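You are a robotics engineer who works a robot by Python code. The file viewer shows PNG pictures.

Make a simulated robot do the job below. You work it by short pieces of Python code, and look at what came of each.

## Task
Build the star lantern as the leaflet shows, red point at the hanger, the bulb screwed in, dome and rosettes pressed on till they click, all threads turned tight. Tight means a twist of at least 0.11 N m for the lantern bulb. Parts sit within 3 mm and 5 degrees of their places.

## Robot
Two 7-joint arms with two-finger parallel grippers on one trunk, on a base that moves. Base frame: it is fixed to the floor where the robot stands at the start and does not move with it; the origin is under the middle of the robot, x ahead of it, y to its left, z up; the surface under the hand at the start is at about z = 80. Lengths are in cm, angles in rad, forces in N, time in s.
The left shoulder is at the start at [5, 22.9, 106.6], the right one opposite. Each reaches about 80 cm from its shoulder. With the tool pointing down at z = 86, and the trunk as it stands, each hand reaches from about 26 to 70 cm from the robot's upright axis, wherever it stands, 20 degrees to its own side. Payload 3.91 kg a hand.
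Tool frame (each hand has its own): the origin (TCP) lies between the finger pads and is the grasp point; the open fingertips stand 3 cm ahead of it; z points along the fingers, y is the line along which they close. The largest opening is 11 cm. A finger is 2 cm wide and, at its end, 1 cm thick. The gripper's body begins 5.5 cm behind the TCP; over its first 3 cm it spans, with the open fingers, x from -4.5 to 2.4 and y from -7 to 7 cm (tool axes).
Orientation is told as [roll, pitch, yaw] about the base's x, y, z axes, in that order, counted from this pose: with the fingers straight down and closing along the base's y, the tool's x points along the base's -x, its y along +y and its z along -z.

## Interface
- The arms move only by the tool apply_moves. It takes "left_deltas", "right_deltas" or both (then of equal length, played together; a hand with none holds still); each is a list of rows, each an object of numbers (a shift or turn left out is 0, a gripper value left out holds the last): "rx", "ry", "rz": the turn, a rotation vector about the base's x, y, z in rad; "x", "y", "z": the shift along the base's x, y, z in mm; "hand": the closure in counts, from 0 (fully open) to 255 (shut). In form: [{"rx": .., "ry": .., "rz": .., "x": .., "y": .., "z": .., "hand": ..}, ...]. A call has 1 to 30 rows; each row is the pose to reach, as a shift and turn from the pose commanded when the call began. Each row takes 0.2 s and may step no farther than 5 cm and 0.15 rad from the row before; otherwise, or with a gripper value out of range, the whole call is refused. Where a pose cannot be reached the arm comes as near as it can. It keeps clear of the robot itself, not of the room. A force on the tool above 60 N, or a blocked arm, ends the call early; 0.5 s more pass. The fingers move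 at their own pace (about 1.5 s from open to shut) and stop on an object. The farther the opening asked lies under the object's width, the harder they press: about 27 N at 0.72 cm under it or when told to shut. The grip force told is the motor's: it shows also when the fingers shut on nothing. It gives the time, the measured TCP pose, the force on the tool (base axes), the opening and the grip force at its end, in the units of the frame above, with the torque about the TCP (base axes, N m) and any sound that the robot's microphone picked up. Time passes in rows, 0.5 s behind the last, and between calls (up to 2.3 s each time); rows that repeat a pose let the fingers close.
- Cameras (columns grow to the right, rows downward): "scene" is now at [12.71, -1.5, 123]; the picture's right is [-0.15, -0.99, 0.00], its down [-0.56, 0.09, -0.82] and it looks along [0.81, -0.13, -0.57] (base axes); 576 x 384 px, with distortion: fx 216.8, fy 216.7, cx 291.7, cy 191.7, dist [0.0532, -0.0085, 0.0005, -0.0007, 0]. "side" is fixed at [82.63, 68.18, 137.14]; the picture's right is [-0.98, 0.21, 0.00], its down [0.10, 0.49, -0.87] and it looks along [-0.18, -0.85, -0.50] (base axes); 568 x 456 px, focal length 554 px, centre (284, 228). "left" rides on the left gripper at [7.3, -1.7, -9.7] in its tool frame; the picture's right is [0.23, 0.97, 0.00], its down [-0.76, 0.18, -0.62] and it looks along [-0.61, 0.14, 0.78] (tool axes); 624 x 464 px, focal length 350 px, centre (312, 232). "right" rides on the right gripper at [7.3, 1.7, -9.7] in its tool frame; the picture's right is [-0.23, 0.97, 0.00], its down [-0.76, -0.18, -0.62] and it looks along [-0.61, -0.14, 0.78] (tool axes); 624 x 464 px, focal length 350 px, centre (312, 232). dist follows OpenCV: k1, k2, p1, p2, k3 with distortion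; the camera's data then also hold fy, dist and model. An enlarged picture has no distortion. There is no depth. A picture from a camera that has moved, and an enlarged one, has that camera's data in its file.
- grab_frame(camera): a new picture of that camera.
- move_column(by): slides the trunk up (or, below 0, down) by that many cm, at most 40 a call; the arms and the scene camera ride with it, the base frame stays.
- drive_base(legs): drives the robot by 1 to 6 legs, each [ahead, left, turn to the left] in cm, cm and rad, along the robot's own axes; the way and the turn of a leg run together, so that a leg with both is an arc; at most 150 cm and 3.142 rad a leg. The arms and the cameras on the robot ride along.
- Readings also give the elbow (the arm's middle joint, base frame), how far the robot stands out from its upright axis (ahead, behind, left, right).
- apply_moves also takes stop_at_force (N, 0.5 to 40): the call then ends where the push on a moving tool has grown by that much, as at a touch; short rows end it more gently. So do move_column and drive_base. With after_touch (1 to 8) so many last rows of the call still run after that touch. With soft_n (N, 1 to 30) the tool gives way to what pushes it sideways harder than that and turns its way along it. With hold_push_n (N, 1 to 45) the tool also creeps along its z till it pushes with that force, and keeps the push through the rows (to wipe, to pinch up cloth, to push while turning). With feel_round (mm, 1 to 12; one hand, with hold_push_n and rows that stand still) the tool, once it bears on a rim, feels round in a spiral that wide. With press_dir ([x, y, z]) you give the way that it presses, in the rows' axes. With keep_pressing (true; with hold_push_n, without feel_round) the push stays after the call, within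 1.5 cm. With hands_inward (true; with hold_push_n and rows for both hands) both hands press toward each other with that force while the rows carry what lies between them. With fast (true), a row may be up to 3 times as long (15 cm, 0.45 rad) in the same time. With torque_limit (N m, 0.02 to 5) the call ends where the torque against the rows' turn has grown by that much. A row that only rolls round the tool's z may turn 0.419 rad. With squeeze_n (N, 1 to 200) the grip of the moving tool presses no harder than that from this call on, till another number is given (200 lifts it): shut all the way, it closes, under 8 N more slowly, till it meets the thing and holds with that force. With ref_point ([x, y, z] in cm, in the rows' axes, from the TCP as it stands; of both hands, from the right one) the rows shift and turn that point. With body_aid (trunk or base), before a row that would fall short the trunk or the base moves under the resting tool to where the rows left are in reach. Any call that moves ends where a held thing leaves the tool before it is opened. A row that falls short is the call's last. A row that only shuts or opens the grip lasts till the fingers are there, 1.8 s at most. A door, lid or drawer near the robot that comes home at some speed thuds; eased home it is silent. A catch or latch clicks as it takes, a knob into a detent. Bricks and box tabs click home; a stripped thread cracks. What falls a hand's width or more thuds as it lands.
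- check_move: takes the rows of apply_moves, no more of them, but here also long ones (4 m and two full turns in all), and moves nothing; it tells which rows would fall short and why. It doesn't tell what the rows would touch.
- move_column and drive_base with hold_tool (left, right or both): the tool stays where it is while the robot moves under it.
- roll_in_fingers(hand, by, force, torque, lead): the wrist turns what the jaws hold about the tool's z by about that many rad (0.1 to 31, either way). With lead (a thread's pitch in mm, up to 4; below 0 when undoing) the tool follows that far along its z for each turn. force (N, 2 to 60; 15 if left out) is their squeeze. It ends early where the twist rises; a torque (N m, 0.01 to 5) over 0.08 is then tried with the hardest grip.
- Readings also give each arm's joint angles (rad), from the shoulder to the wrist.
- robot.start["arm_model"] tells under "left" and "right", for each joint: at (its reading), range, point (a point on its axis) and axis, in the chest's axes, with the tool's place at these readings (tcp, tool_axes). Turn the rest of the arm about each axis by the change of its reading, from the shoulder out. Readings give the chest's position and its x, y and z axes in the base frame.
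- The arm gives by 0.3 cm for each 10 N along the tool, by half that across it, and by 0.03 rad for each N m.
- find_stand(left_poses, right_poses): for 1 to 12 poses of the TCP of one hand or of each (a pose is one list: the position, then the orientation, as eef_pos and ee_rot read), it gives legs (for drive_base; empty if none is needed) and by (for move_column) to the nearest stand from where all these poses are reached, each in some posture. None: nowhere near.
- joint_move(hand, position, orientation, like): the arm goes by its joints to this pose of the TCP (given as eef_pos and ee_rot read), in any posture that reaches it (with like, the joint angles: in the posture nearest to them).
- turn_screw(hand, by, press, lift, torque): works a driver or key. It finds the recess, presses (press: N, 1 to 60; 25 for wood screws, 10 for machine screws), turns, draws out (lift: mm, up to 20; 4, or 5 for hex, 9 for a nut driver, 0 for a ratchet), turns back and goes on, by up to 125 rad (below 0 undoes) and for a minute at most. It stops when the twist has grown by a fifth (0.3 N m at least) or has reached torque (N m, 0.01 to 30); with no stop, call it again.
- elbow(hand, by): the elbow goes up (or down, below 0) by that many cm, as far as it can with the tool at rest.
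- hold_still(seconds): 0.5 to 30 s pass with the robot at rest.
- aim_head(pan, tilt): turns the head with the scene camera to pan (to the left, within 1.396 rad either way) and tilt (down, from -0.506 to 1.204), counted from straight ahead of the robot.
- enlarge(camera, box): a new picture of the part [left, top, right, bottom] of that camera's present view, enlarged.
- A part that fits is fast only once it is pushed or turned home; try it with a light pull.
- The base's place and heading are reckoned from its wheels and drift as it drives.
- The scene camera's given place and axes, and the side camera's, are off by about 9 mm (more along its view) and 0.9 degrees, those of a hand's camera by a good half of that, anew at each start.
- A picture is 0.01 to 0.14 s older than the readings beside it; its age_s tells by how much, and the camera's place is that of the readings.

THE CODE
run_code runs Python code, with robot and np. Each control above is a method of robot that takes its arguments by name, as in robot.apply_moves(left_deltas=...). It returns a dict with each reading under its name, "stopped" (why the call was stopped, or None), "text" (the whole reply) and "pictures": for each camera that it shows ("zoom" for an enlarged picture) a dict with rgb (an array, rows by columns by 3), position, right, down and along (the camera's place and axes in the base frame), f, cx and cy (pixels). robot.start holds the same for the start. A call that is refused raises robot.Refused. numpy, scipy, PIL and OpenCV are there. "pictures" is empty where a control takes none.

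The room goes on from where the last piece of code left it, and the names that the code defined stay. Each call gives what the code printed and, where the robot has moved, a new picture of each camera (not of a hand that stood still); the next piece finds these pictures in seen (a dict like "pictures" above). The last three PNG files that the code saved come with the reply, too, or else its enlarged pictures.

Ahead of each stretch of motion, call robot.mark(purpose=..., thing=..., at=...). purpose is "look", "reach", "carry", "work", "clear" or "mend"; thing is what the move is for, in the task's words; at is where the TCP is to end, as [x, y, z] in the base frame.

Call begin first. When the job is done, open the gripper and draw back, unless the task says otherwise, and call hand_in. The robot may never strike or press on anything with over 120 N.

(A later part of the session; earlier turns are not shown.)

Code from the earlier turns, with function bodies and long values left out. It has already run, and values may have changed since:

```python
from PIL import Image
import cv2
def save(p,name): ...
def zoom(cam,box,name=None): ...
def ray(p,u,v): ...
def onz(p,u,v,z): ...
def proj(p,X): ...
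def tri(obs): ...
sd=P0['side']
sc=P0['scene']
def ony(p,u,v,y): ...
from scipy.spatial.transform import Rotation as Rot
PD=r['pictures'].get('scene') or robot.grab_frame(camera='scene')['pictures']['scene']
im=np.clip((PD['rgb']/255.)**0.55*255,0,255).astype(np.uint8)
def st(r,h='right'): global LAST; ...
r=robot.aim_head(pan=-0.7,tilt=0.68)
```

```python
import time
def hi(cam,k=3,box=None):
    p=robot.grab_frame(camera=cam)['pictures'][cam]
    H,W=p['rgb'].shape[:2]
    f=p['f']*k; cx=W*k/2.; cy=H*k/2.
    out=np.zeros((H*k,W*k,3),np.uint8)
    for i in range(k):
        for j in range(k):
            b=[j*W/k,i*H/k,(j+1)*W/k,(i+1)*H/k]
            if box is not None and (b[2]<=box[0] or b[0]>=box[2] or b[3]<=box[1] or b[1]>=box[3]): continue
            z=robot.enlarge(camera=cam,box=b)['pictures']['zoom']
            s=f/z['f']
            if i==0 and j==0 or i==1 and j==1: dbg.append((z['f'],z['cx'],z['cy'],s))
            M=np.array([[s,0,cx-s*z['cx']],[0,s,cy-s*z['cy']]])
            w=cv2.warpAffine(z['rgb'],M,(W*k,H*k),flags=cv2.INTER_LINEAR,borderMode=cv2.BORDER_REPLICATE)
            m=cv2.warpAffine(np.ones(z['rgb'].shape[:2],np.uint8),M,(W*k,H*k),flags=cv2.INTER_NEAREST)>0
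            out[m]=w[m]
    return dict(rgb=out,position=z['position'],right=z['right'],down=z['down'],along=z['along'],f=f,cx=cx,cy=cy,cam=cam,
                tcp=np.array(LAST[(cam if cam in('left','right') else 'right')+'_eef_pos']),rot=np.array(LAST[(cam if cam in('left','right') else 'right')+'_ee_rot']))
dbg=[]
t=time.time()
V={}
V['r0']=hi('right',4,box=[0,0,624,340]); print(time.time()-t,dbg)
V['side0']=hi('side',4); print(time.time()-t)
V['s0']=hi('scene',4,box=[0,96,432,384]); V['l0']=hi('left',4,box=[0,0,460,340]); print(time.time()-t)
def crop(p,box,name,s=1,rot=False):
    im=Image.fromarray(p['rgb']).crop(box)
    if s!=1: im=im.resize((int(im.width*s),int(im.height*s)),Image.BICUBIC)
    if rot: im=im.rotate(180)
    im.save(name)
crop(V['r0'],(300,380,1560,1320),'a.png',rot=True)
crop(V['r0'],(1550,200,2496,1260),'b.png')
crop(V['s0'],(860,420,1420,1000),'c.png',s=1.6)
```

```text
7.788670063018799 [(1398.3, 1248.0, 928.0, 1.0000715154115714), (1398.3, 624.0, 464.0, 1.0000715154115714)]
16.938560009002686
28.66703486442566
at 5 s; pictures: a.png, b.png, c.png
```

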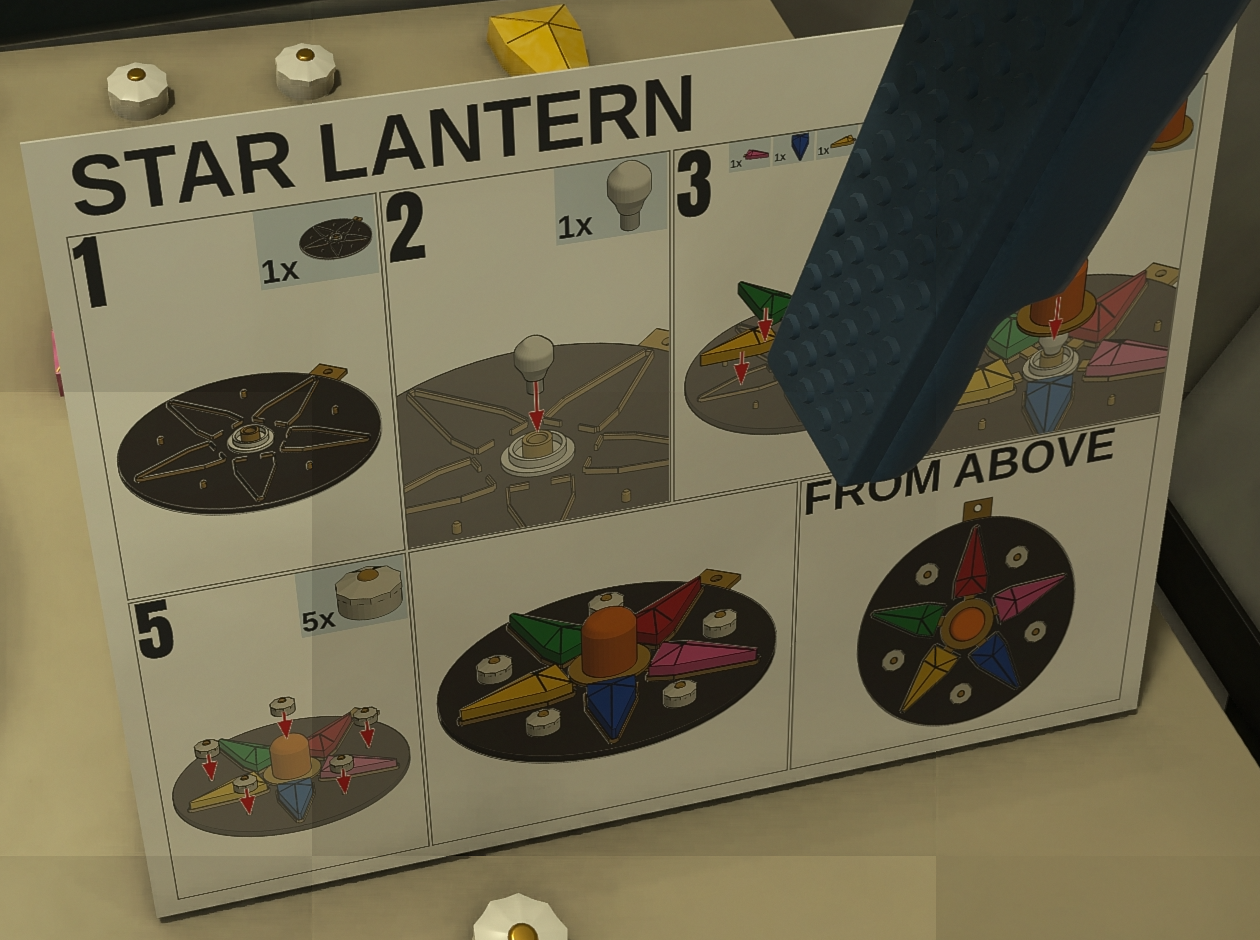

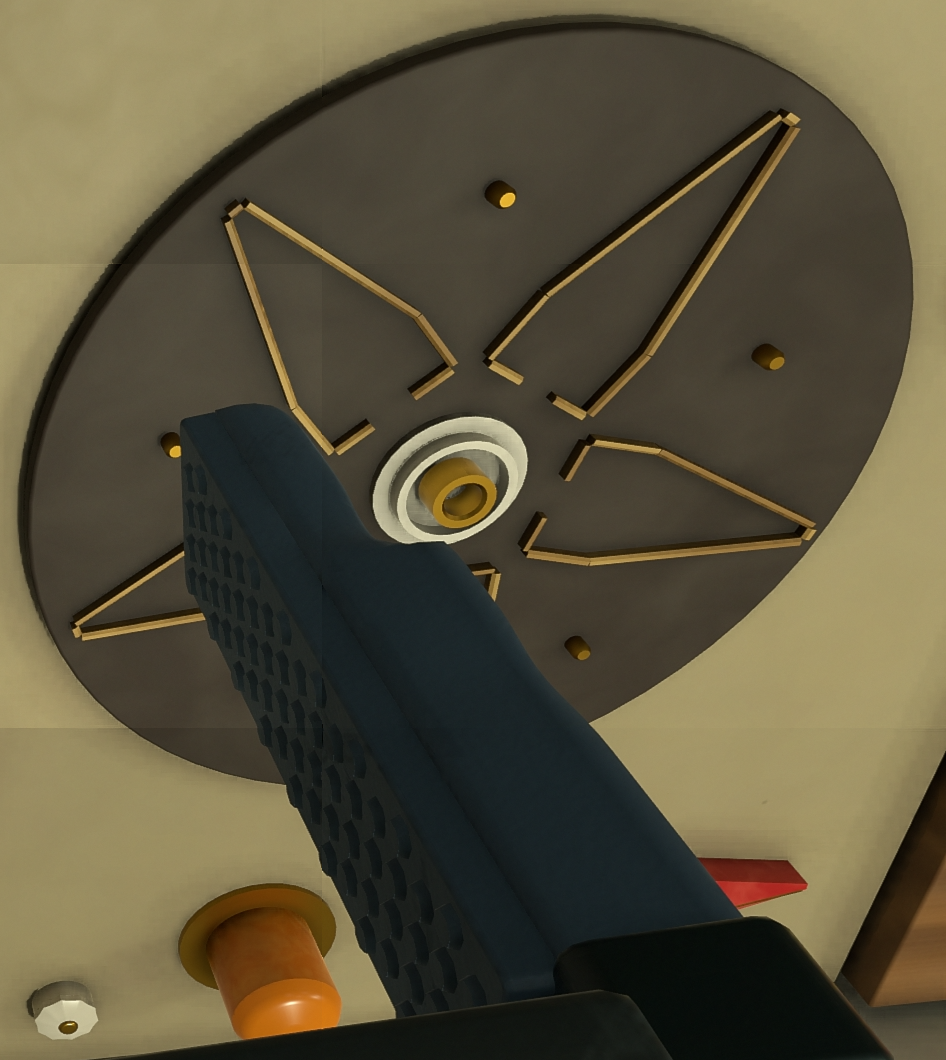

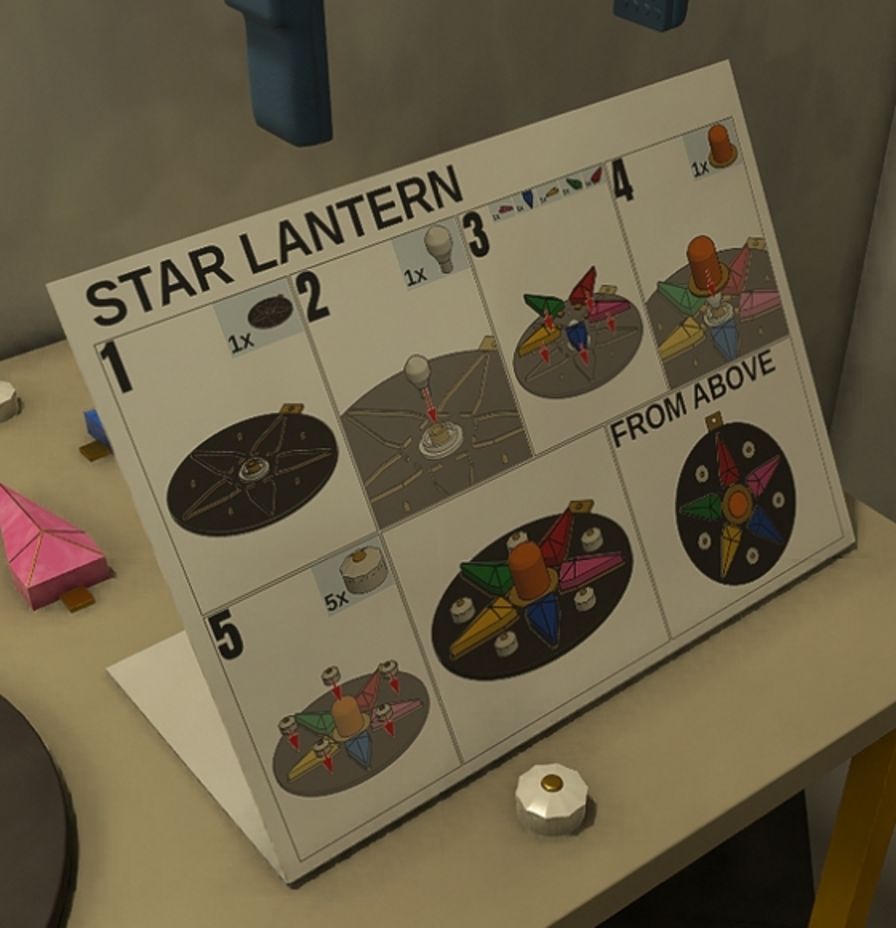

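```python
s1=seen['scene']; r1=seen['right']
print(onz(s1,339,295,0),onz(s1,361,298,0))
print('pink corner',tri([(s1,378,210),(r1,68,83)]))
print('table corner',tri([(s1,381,200),(r1,48,94),(sc,575,263)]))
print('leaf TL',tri([(s1,222.5,149),(r1,385,294.5),(sc,365,118)]))
print('leaf TR',tri([(s1,329,114.5),(sc,527,110),(sd,255,54)]))
print('edge',onz(r1,48,94,80.5),onz(r1,520,1,80.5))
def arc(dx,dy,th):
    M=np.array([[np.sin(th),-(1-np.cos(th))],[1-np.cos(th),np.sin(th)]])/th
    return np.linalg.solve(M,[dx,dy])
th=np.radians(65); a=arc(19,-33,th); print(a)
for s in np.linspace(.1,1,10):
    t=th*s; M=np.array([[np.sin(t),-(1-np.cos(t))],[1-np.cos(t),np.sin(t)]])/t; p=M@a*s
    Rm=np.array([[np.cos(t),-np.sin(t)],[np.sin(t),np.cos(t)]])
    print(p,'leg rel',Rm.T@(np.array([41,-67])-p),'rhand',p+Rm@[37.7,-29.8],'lhand',p+Rm@[41,7])
```

```text
[ 41.295 -70.951   0.   ] [ 31.53 -79.94   0.  ]
pink corner (array([ 36.295, -70.251,  77.039]), [1.2853524215095804, 1.2853524215095833])
table corner (array([ 37.209, -72.826,  79.183]), [1.520767856824271, 0.9932884512003688, 0.5775587525323159])
leaf TL (array([ 62.539, -26.581, 107.862]), [0.5571152361785466, 0.3512098377879734, 0.26501985775303666])
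leaf TR (array([ 60.978, -66.987, 107.819]), [0.6227974338344641, 0.45693384532856013, 0.6415882494575549])
edge [ 37.484 -70.708  80.5  ] [41.305 -2.816 80.5  ]
[ -1.802 -40.16 ]
[ 0.048 -4.018] leg rel [ 33.559 -67.213] rhand [ 40.879 -29.358] lhand [39.992  7.579]
[ 0.55  -8.004] leg rel [ 26.142 -66.583] rhand [ 43.987 -28.559] lhand [38.925  8.04 ]
[  1.5   -11.908] leg rel [ 18.844 -65.117] rhand [ 46.985 -27.414] lhand [37.812  8.377]
[  2.887 -15.679] leg rel [ 11.758 -62.835] rhand [ 49.835 -25.936] lhand [36.669  8.586]
[  4.691 -19.269] leg rel [  4.977 -59.765] rhand [ 52.498 -24.146] lhand [35.509  8.664]
[  6.89  -22.632] leg rel [ -1.413 -55.947] rhand [ 54.942 -22.065] lhand [34.347  8.61 ]
[  9.455 -25.724] leg rel [ -7.33 -51.43] rhand [ 57.134 -19.721] lhand [33.2    8.426]
[ 12.354 -28.506] leg rel [-12.698 -46.273] rhand [ 59.047 -17.144] lhand [32.08   8.112]
[ 15.549 -30.942] leg rel [-17.447 -40.541] rhand [ 60.656 -14.367] lhand [31.003  7.674]
[ 19. -33.] leg rel [-21.517 -34.308] rhand [ 61.941 -11.426] lhand [29.983  7.117]
at 5 s; pictures: none, as the robot has not moved
```

```python
robot.mark(purpose="reach",thing="lantern bulb",at=[62,-11.4,125])
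r=robot.drive_base(legs=[[float(a[0]),float(a[1]),float(th)]]); st(r); print(r['stands out'],r['left_eef_pos'])
```

```text
stopped: None t 9.1
 pos [62.74, -13.42, 125.08] rot [0.0, 0.0, 1.114] F [-0.2, -0.2, 0.7] T [0.02, 0.02, 0.01] open 11.0 grip 0.0
 q [-0.278, 2.283, 0.66, 1.812, -0.841, 1.644, -2.532] elbow [65.71, -43.08, 140.56] base [19.44, -34.26, 1.113] chest [19.43, -34.25, 120.55]
 > cut short: leg 1
[45.5, 29.5, 39.8, 53.1] [31.29, 5.86, 120.08]
at 9 s; pictures: scene, right, left, side
```

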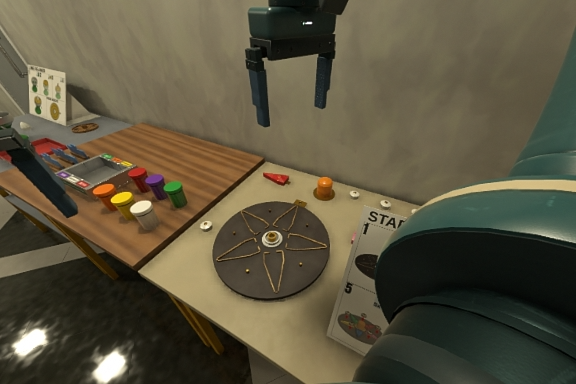

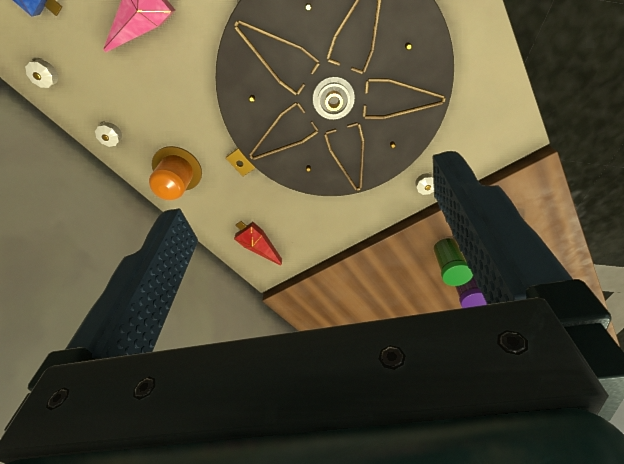

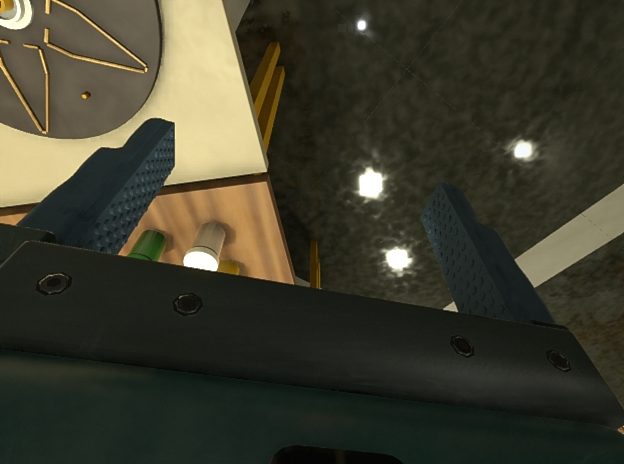

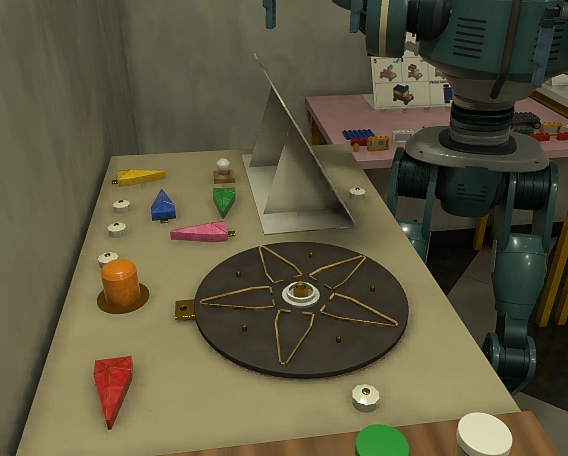

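```python
print(r['text']); print([k for k in r.keys()])
z=zoom("side",[340,110,500,300]); 
Image.fromarray(np.clip((z['rgb']/255.)**0.7*255,0,255).astype(np.uint8)).resize((1136,912),Image.BICUBIC).save('a.png')
V['r1']=hi('right',4,box=[0,0,624,340]); V['s1']=hi('scene',4,box=[144,96,432,384]); V['l1']=hi('left',4,box=[0,0,300,200])
crop(V['r1'],(820,0,1880,840),'b.png')
```

```text
clock: 9.1
left_eef_pos: [31.29, 5.86, 120.08]
left_ee_rot: [0.001, 0.001, 1.113]
left_contact_force: [0.4, -0.4, 0.0]
left_ft_torque: [0.01, 0.0, 0.01]
left_opening: 11.02
left_finger_force: 0.2
left_joint angles: [1.726, 0.394, -1.164, 1.689, 1.787, -2.009, 1.374]
left_elbow: [4.2, 11.32, 125.91]
right_eef_pos: [62.74, -13.42, 125.08]
right_ee_rot: [0.0, 0.0, 1.114]
right_contact_force: [-0.2, -0.2, 0.7]
right_ft_torque: [0.02, 0.02, 0.01]
right_opening: 11.0
right_finger_force: 0.0
right_joint angles: [-0.278, 2.283, 0.66, 1.812, -0.841, 1.644, -2.532]
right_elbow: [65.71, -43.08, 140.56]
trunk travel left (down, up): [-42.6, 7.7]
robot x, y, heading: [19.44, -34.26, 1.113]
stands out: [45.5, 29.5, 39.8, 53.1]
chest position: [19.43, -34.25, 120.55]
chest axes: [[0.4412, 0.8974, 0.0002], [-0.8974, 0.4412, 0.0001], [0.0, -0.0002, 1.0]]
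head pan, tilt: [-0.702, 0.682]
cut short: leg 1
['stopped', 'text', 'clock', 'left_eef_pos', 'left_ee_rot', 'left_contact_force', 'left_ft_torque', 'left_opening', 'left_finger_force', 'left_joint angles', 'left_elbow', 'right_eef_pos', 'right_ee_rot', 'right_contact_force', 'right_ft_torque', 'right_opening', 'right_finger_force', 'right_joint angles', 'right_elbow', 'trunk travel left (down, up)', 'robot x, y, heading', 'stands out', 'chest position', 'chest axes', 'head pan, tilt', 'cut short', 'pictures']
at 9 s; pictures: a.png, b.png
```

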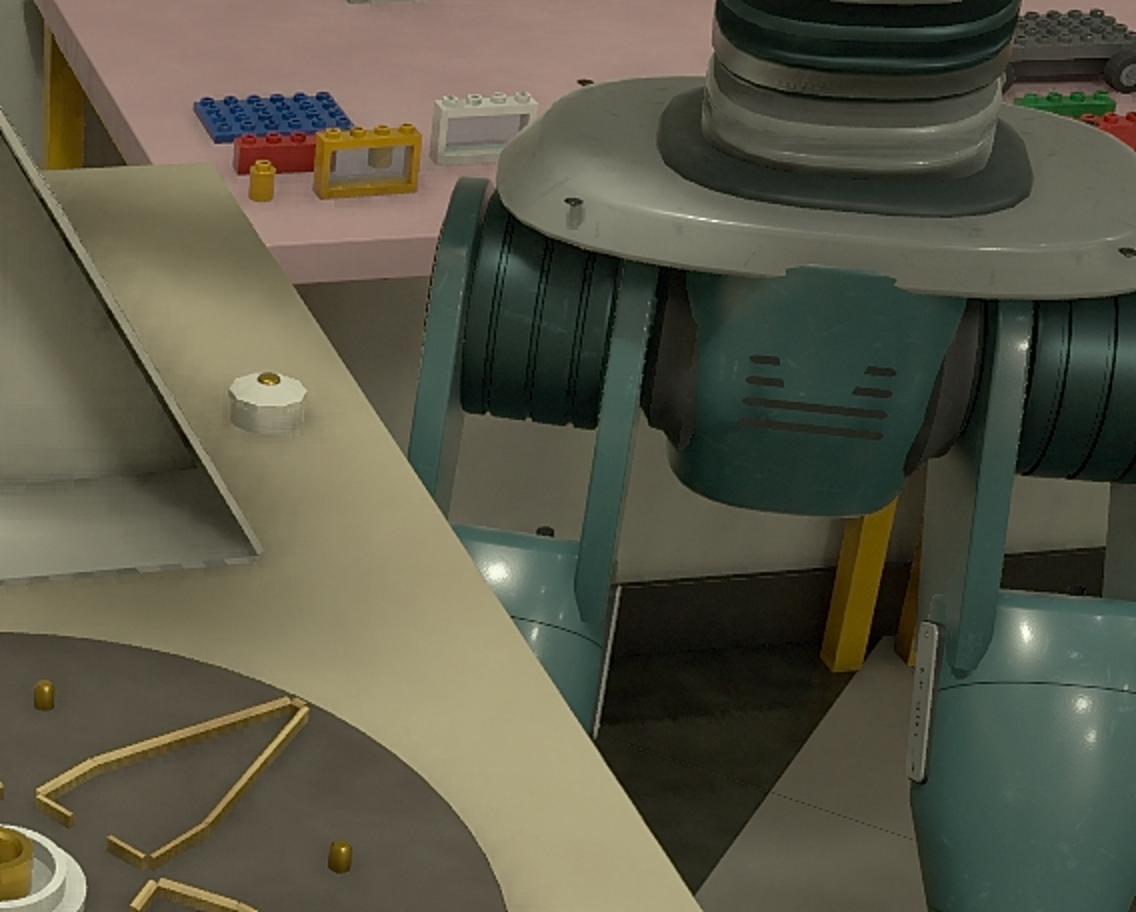

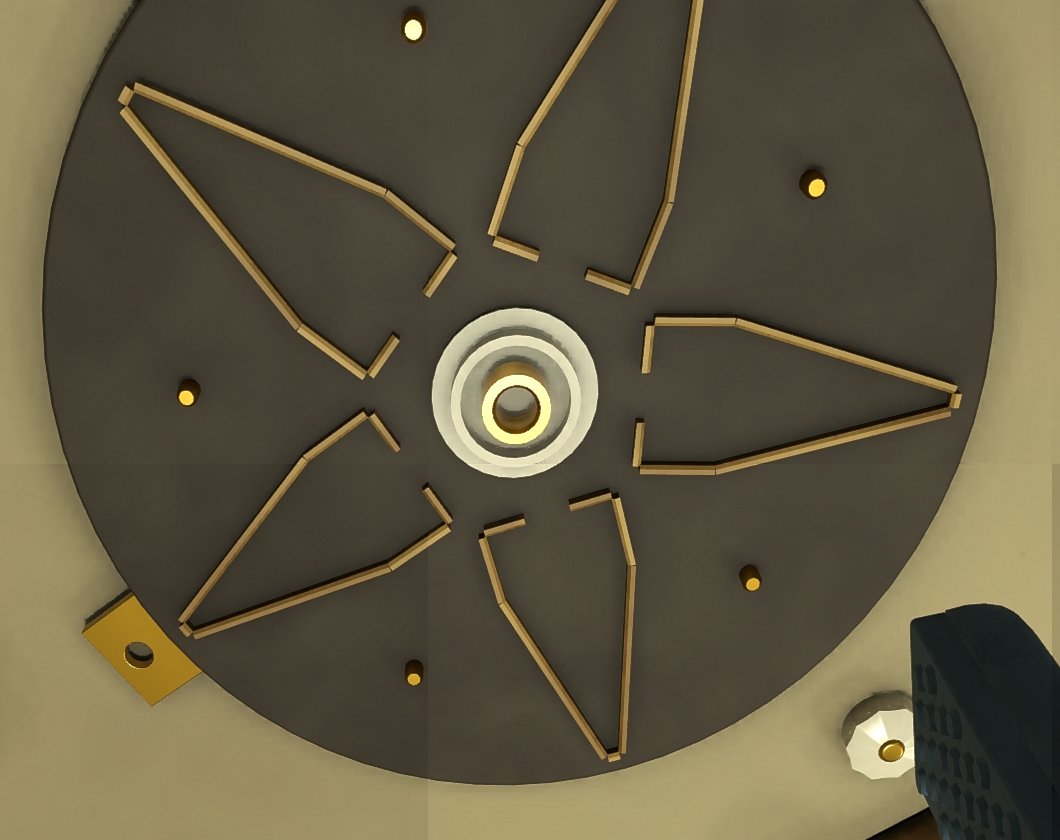

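```python
hd=1.113; B0=np.array([19.44,-34.26,0]); fw=np.array([np.cos(hd),np.sin(hd),0]); lf=np.array([-np.sin(hd),np.cos(hd),0])
def onplane(p,u,v,n,d0):
    o,d=ray(p,u,v); return o+d*(d0-o@n)/(d@n)
X=onplane(z,850/2,130/2,fw,B0@fw); print('waist',X,(X-B0)@lf)
X=onplane(z,440/2,270/2,fw,B0@fw); print('hip outer',X,(X-B0)@lf)
w=(X-B0)@lf
for uv in [(458,180),(432,300),(410,460)]:
    X=onplane(z,uv[0]/2,uv[1]/2,lf,B0@lf+w); print(uv,X,(X-B0)@fw)
for uv in [(215,165),(410,460),(690,900)]: print('edge',onz(z,uv[0]/2,uv[1]/2,81))
z2=zoom("side",[370,140,450,260]); 
Image.fromarray(np.clip((z2['rgb']/255.)**0.7*255,0,255).astype(np.uint8)).resize((1136,912),Image.BICUBIC).save('a.png')
crop(V['r1'],(0,0,1200,1100),'b.png')
```

```text
waist [ 18.103 -33.601  94.932] 1.490724734915404
hip outer [ 33.623 -41.248  86.313] -15.810944667219191
(458, 180) [ 28.517 -51.61   86.464] -11.551631184436436
(432, 300) [ 36.212 -35.993  87.29 ] 5.857690157620362
(410, 460) [ 38.813 -30.714  82.025] 11.743580503490112
edge [ 35.491 -69.652  81.   ]
edge [ 37.998 -32.553  81.   ]
edge [40.627  0.802 81.   ]
at 9 s; pictures: a.png, b.png
```

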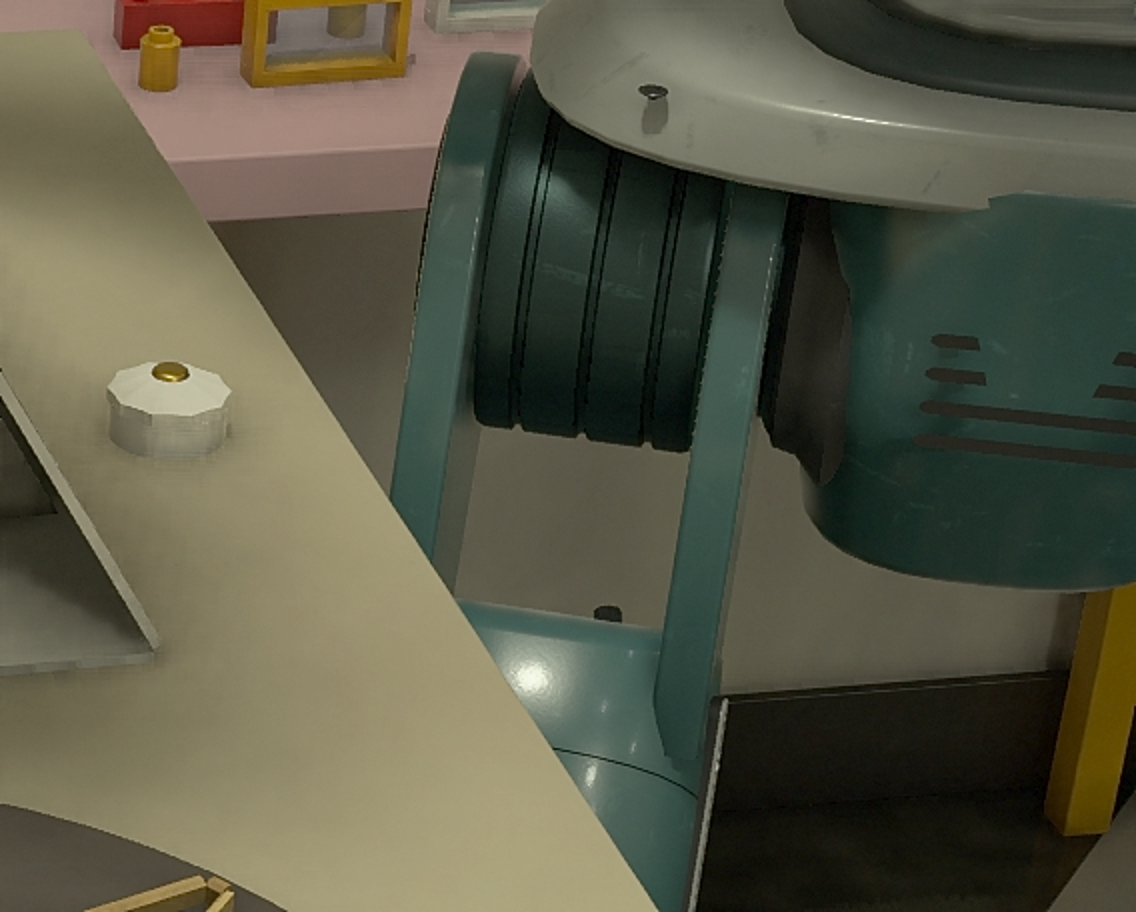

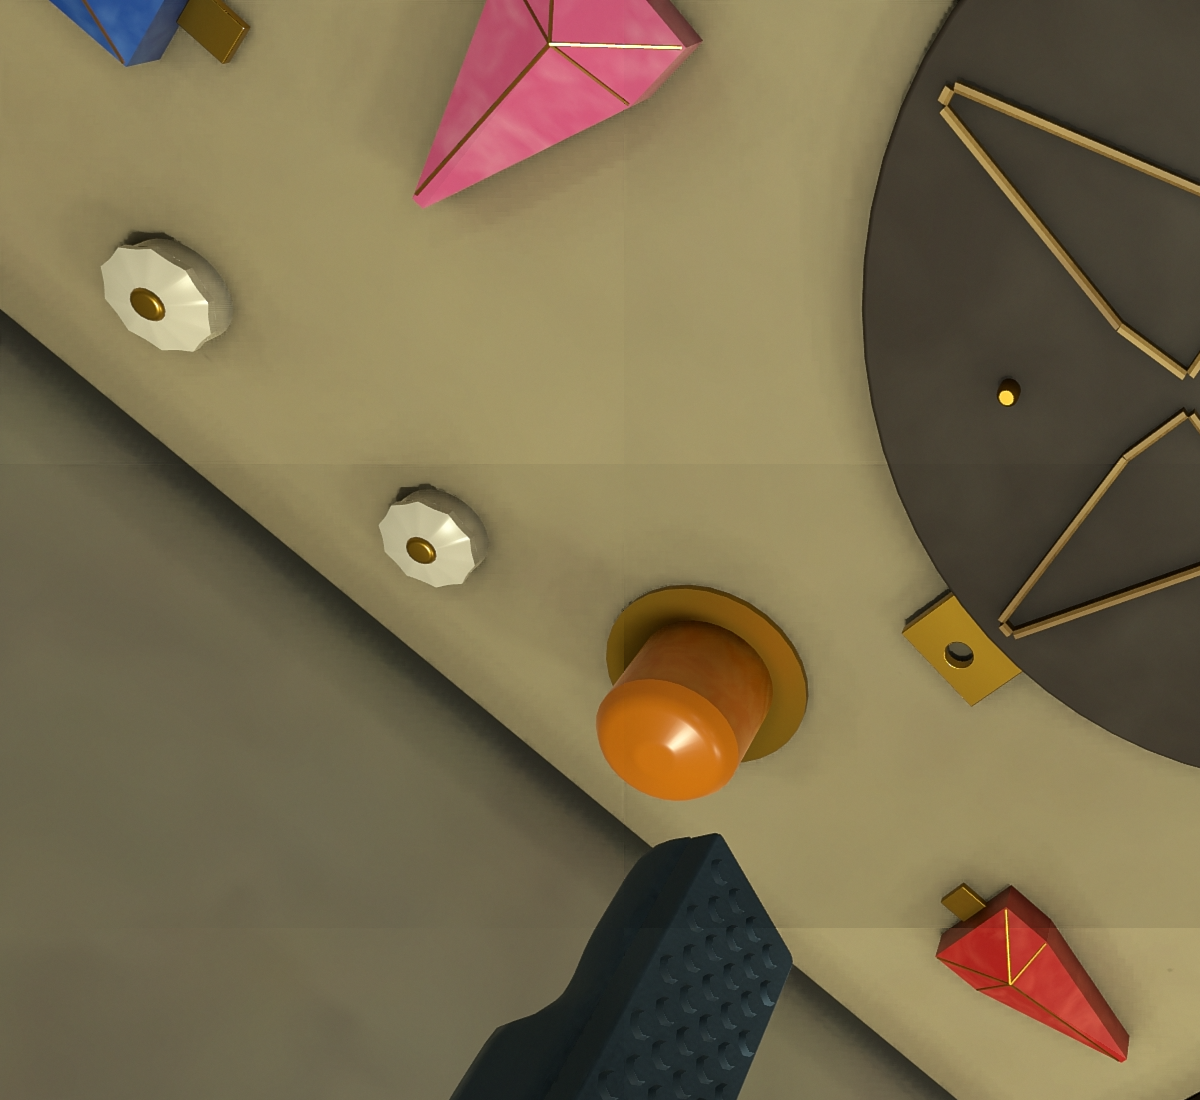

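```python
from scipy.interpolate import CubicSpline, PchipInterpolator
R0=np.diag([-1.,1,-1])
def Rtool(rot): return Rot.from_euler('xyz',rot).as_matrix()@R0
def wrap(a): return (a+np.pi)%(2*np.pi)-np.pi
def cnt(op): return int(round(np.clip(255*(1-op/11.0),0,255)))
def plan(wps,dyaw=0.,opening=None,vmax=4.0,wmax=0.14,nmin=3,level=True,yawspan=(0,1),tilt=(0,0),hold=0,h='right',opspan=(0,0.6)):
    p0=np.array(LAST[h+'_eef_pos']); e0=np.array(LAST[h+'_ee_rot'])
    P=np.vstack([p0]+[np.array(w,float) for w in wps])
    d=np.r_[0,np.cumsum(np.maximum(np.linalg.norm(np.diff(P,axis=0),axis=1),1e-4))]
    sp=PchipInterpolator(d/d[-1],P)
    def prof(n):
        t=(np.arange(n)+.5); ra=min(3.,n/2.)
        v=np.minimum(1,np.minimum(t/ra,(n-t)/ra)); return np.cumsum(v)/v.sum()
    for n in range(nmin,61):
        s=prof(n); Q=sp(s)
        ys=np.clip((s-yawspan[0])/(yawspan[1]-yawspan[0]),0,1)*dyaw
        if np.linalg.norm(np.diff(np.vstack([p0,Q]),axis=0),axis=1).max()<=vmax and np.abs(np.diff(np.r_[0,ys])).max()<=wmax: break
    Ri=Rot.from_euler('xyz',e0); rows=[]
    o0=LAST[h+'_opening']
    for si,q,y in zip(s,Q,ys):
        k=si if level else 0
        Rn=Rot.from_euler('xyz',[e0[0]*(1-k)+tilt[0]*k,e0[1]*(1-k)+tilt[1]*k,e0[2]+y])
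        rv=(Rn*Ri.inv()).as_rotvec(); dd=(q-p0)*10
        row=dict(x=float(dd[0]),y=float(dd[1]),z=float(dd[2]),rx=float(rv[0]),ry=float(rv[1]),rz=float(rv[2]))
        if opening is not None and si>=opspan[0]: row['hand']=cnt(opening)
        rows.append(row)
    return rows
def psi(): return np.degrees(wrap(LAST['right_ee_rot'][2]+np.pi))
def dpsi(t): return float(wrap(np.radians(t-psi())))
def go(rows,**kw):
    r=robot.apply_moves(right_deltas=rows,**kw); st(r); print(' psi',psi(),'clear',clear()); return r
def chk(rows): print(len(rows),'rows:',robot.check_move(right_deltas=rows)['text'])
AM=robot.start['arm_model']['right']
def fk(q,r=None):
    r=r or LAST
    Rm=np.eye(3);t=np.zeros(3);pts=[]
    for i in range(7):
        pt=np.array(AM['point'][i]);ax=np.array(AM['axis'][i]);ax=ax/np.linalg.norm(ax)
        pts.append(Rm@pt+t)
        Ri=Rot.from_rotvec(ax*(q[i]-AM['at'][i])).as_matrix()
        t=t+Rm@(pt-Ri@pt);Rm=Rm@Ri
    pts.append(Rm@np.array(AM['tcp'])+t)
    C=np.array(r['chest axes']).T
    return np.array(pts)@C.T+np.array(r['chest position']), C@Rm@np.array(AM['tool_axes']).T
LT=np.array([[62.6,-26.6,107.9],[61,-67,107.9]])
def clear(q=None):
    P,_=fk(LAST['right_joint angles'] if q is None else q)
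    E=np.linspace(LT[0],LT[1],40); out=[]
    for a,b in [(1,3),(3,5),(5,7)]:
        A=np.linspace(P[a],P[b],30); out.append(round(float(np.linalg.norm(A[:,None]-E[None],axis=2).min()),1))
    return out
print(fk(LAST['right_joint angles']),clear(),psi())
rows=plan([[74,-22,113]],dyaw=np.radians(90-243.8),opening=6.0); chk(rows)
```

```text
(array([[ 36.407, -37.025, 120.549],
       [ 42.186, -39.866, 120.549],
       [ 49.24 , -41.475, 126.395],
       [ 65.761, -43.294, 140.487],
       [ 65.809, -33.695, 142.513],
       [ 62.741, -13.584, 144.011],
       [ 62.74 , -13.586, 138.511],
       [ 62.739, -13.583, 125.011]]), array([[-0.442, -0.897,  0.   ],
       [-0.897,  0.442, -0.   ],
       [ 0.   , -0.   , -1.   ]])) [22.5, 32.8, 21.5] -116.1725016224263
23 rows: every row is in reach
at 9 s; pictures: scene, side
```

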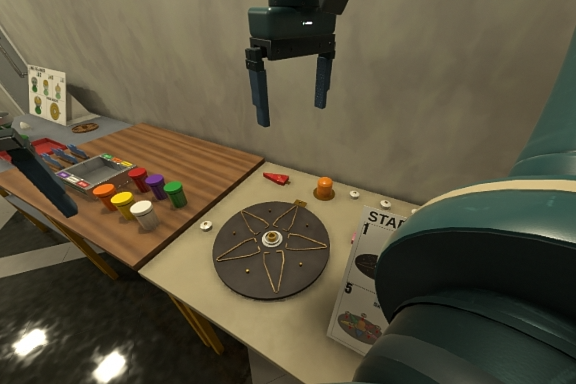

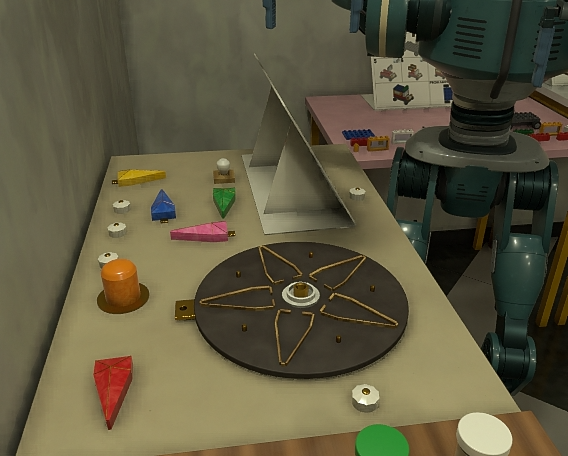

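```python
robot.mark(purpose="reach",thing="lantern bulb",at=[74,-21,113])
rows=plan([[74,-21,113]],dyaw=np.radians(90-243.8)); r=go(rows)
V['r2']=hi('right',4,box=[0,0,624,340])
crop(V['r2'],(0,0,1250,1300),'a.png'); crop(V['r2'],(1150,0,2400,1000),'b.png')
```

```text
stopped: None t 14.0
 pos [73.97, -21.01, 113.1] rot [-0.005, 0.0, -1.571] F [-0.3, -0.1, 0.2] T [-0.01, 0.02, 0.0] open 11.0 grip 0.1
 q [-0.017, 2.288, -0.143, 1.901, -0.901, 1.236, -0.293] elbow [64.41, -48.18, 140.89] base [19.45, -34.26, 1.113] chest [19.42, -34.23, 120.58]
 > right joints allow a turn about the tool's z of: [3.491, -2.967]
 psi 89.98833038494769 clear [22.7, 27.2, 13.6]
at 14 s; pictures: scene, right, side, a.png, b.png
```

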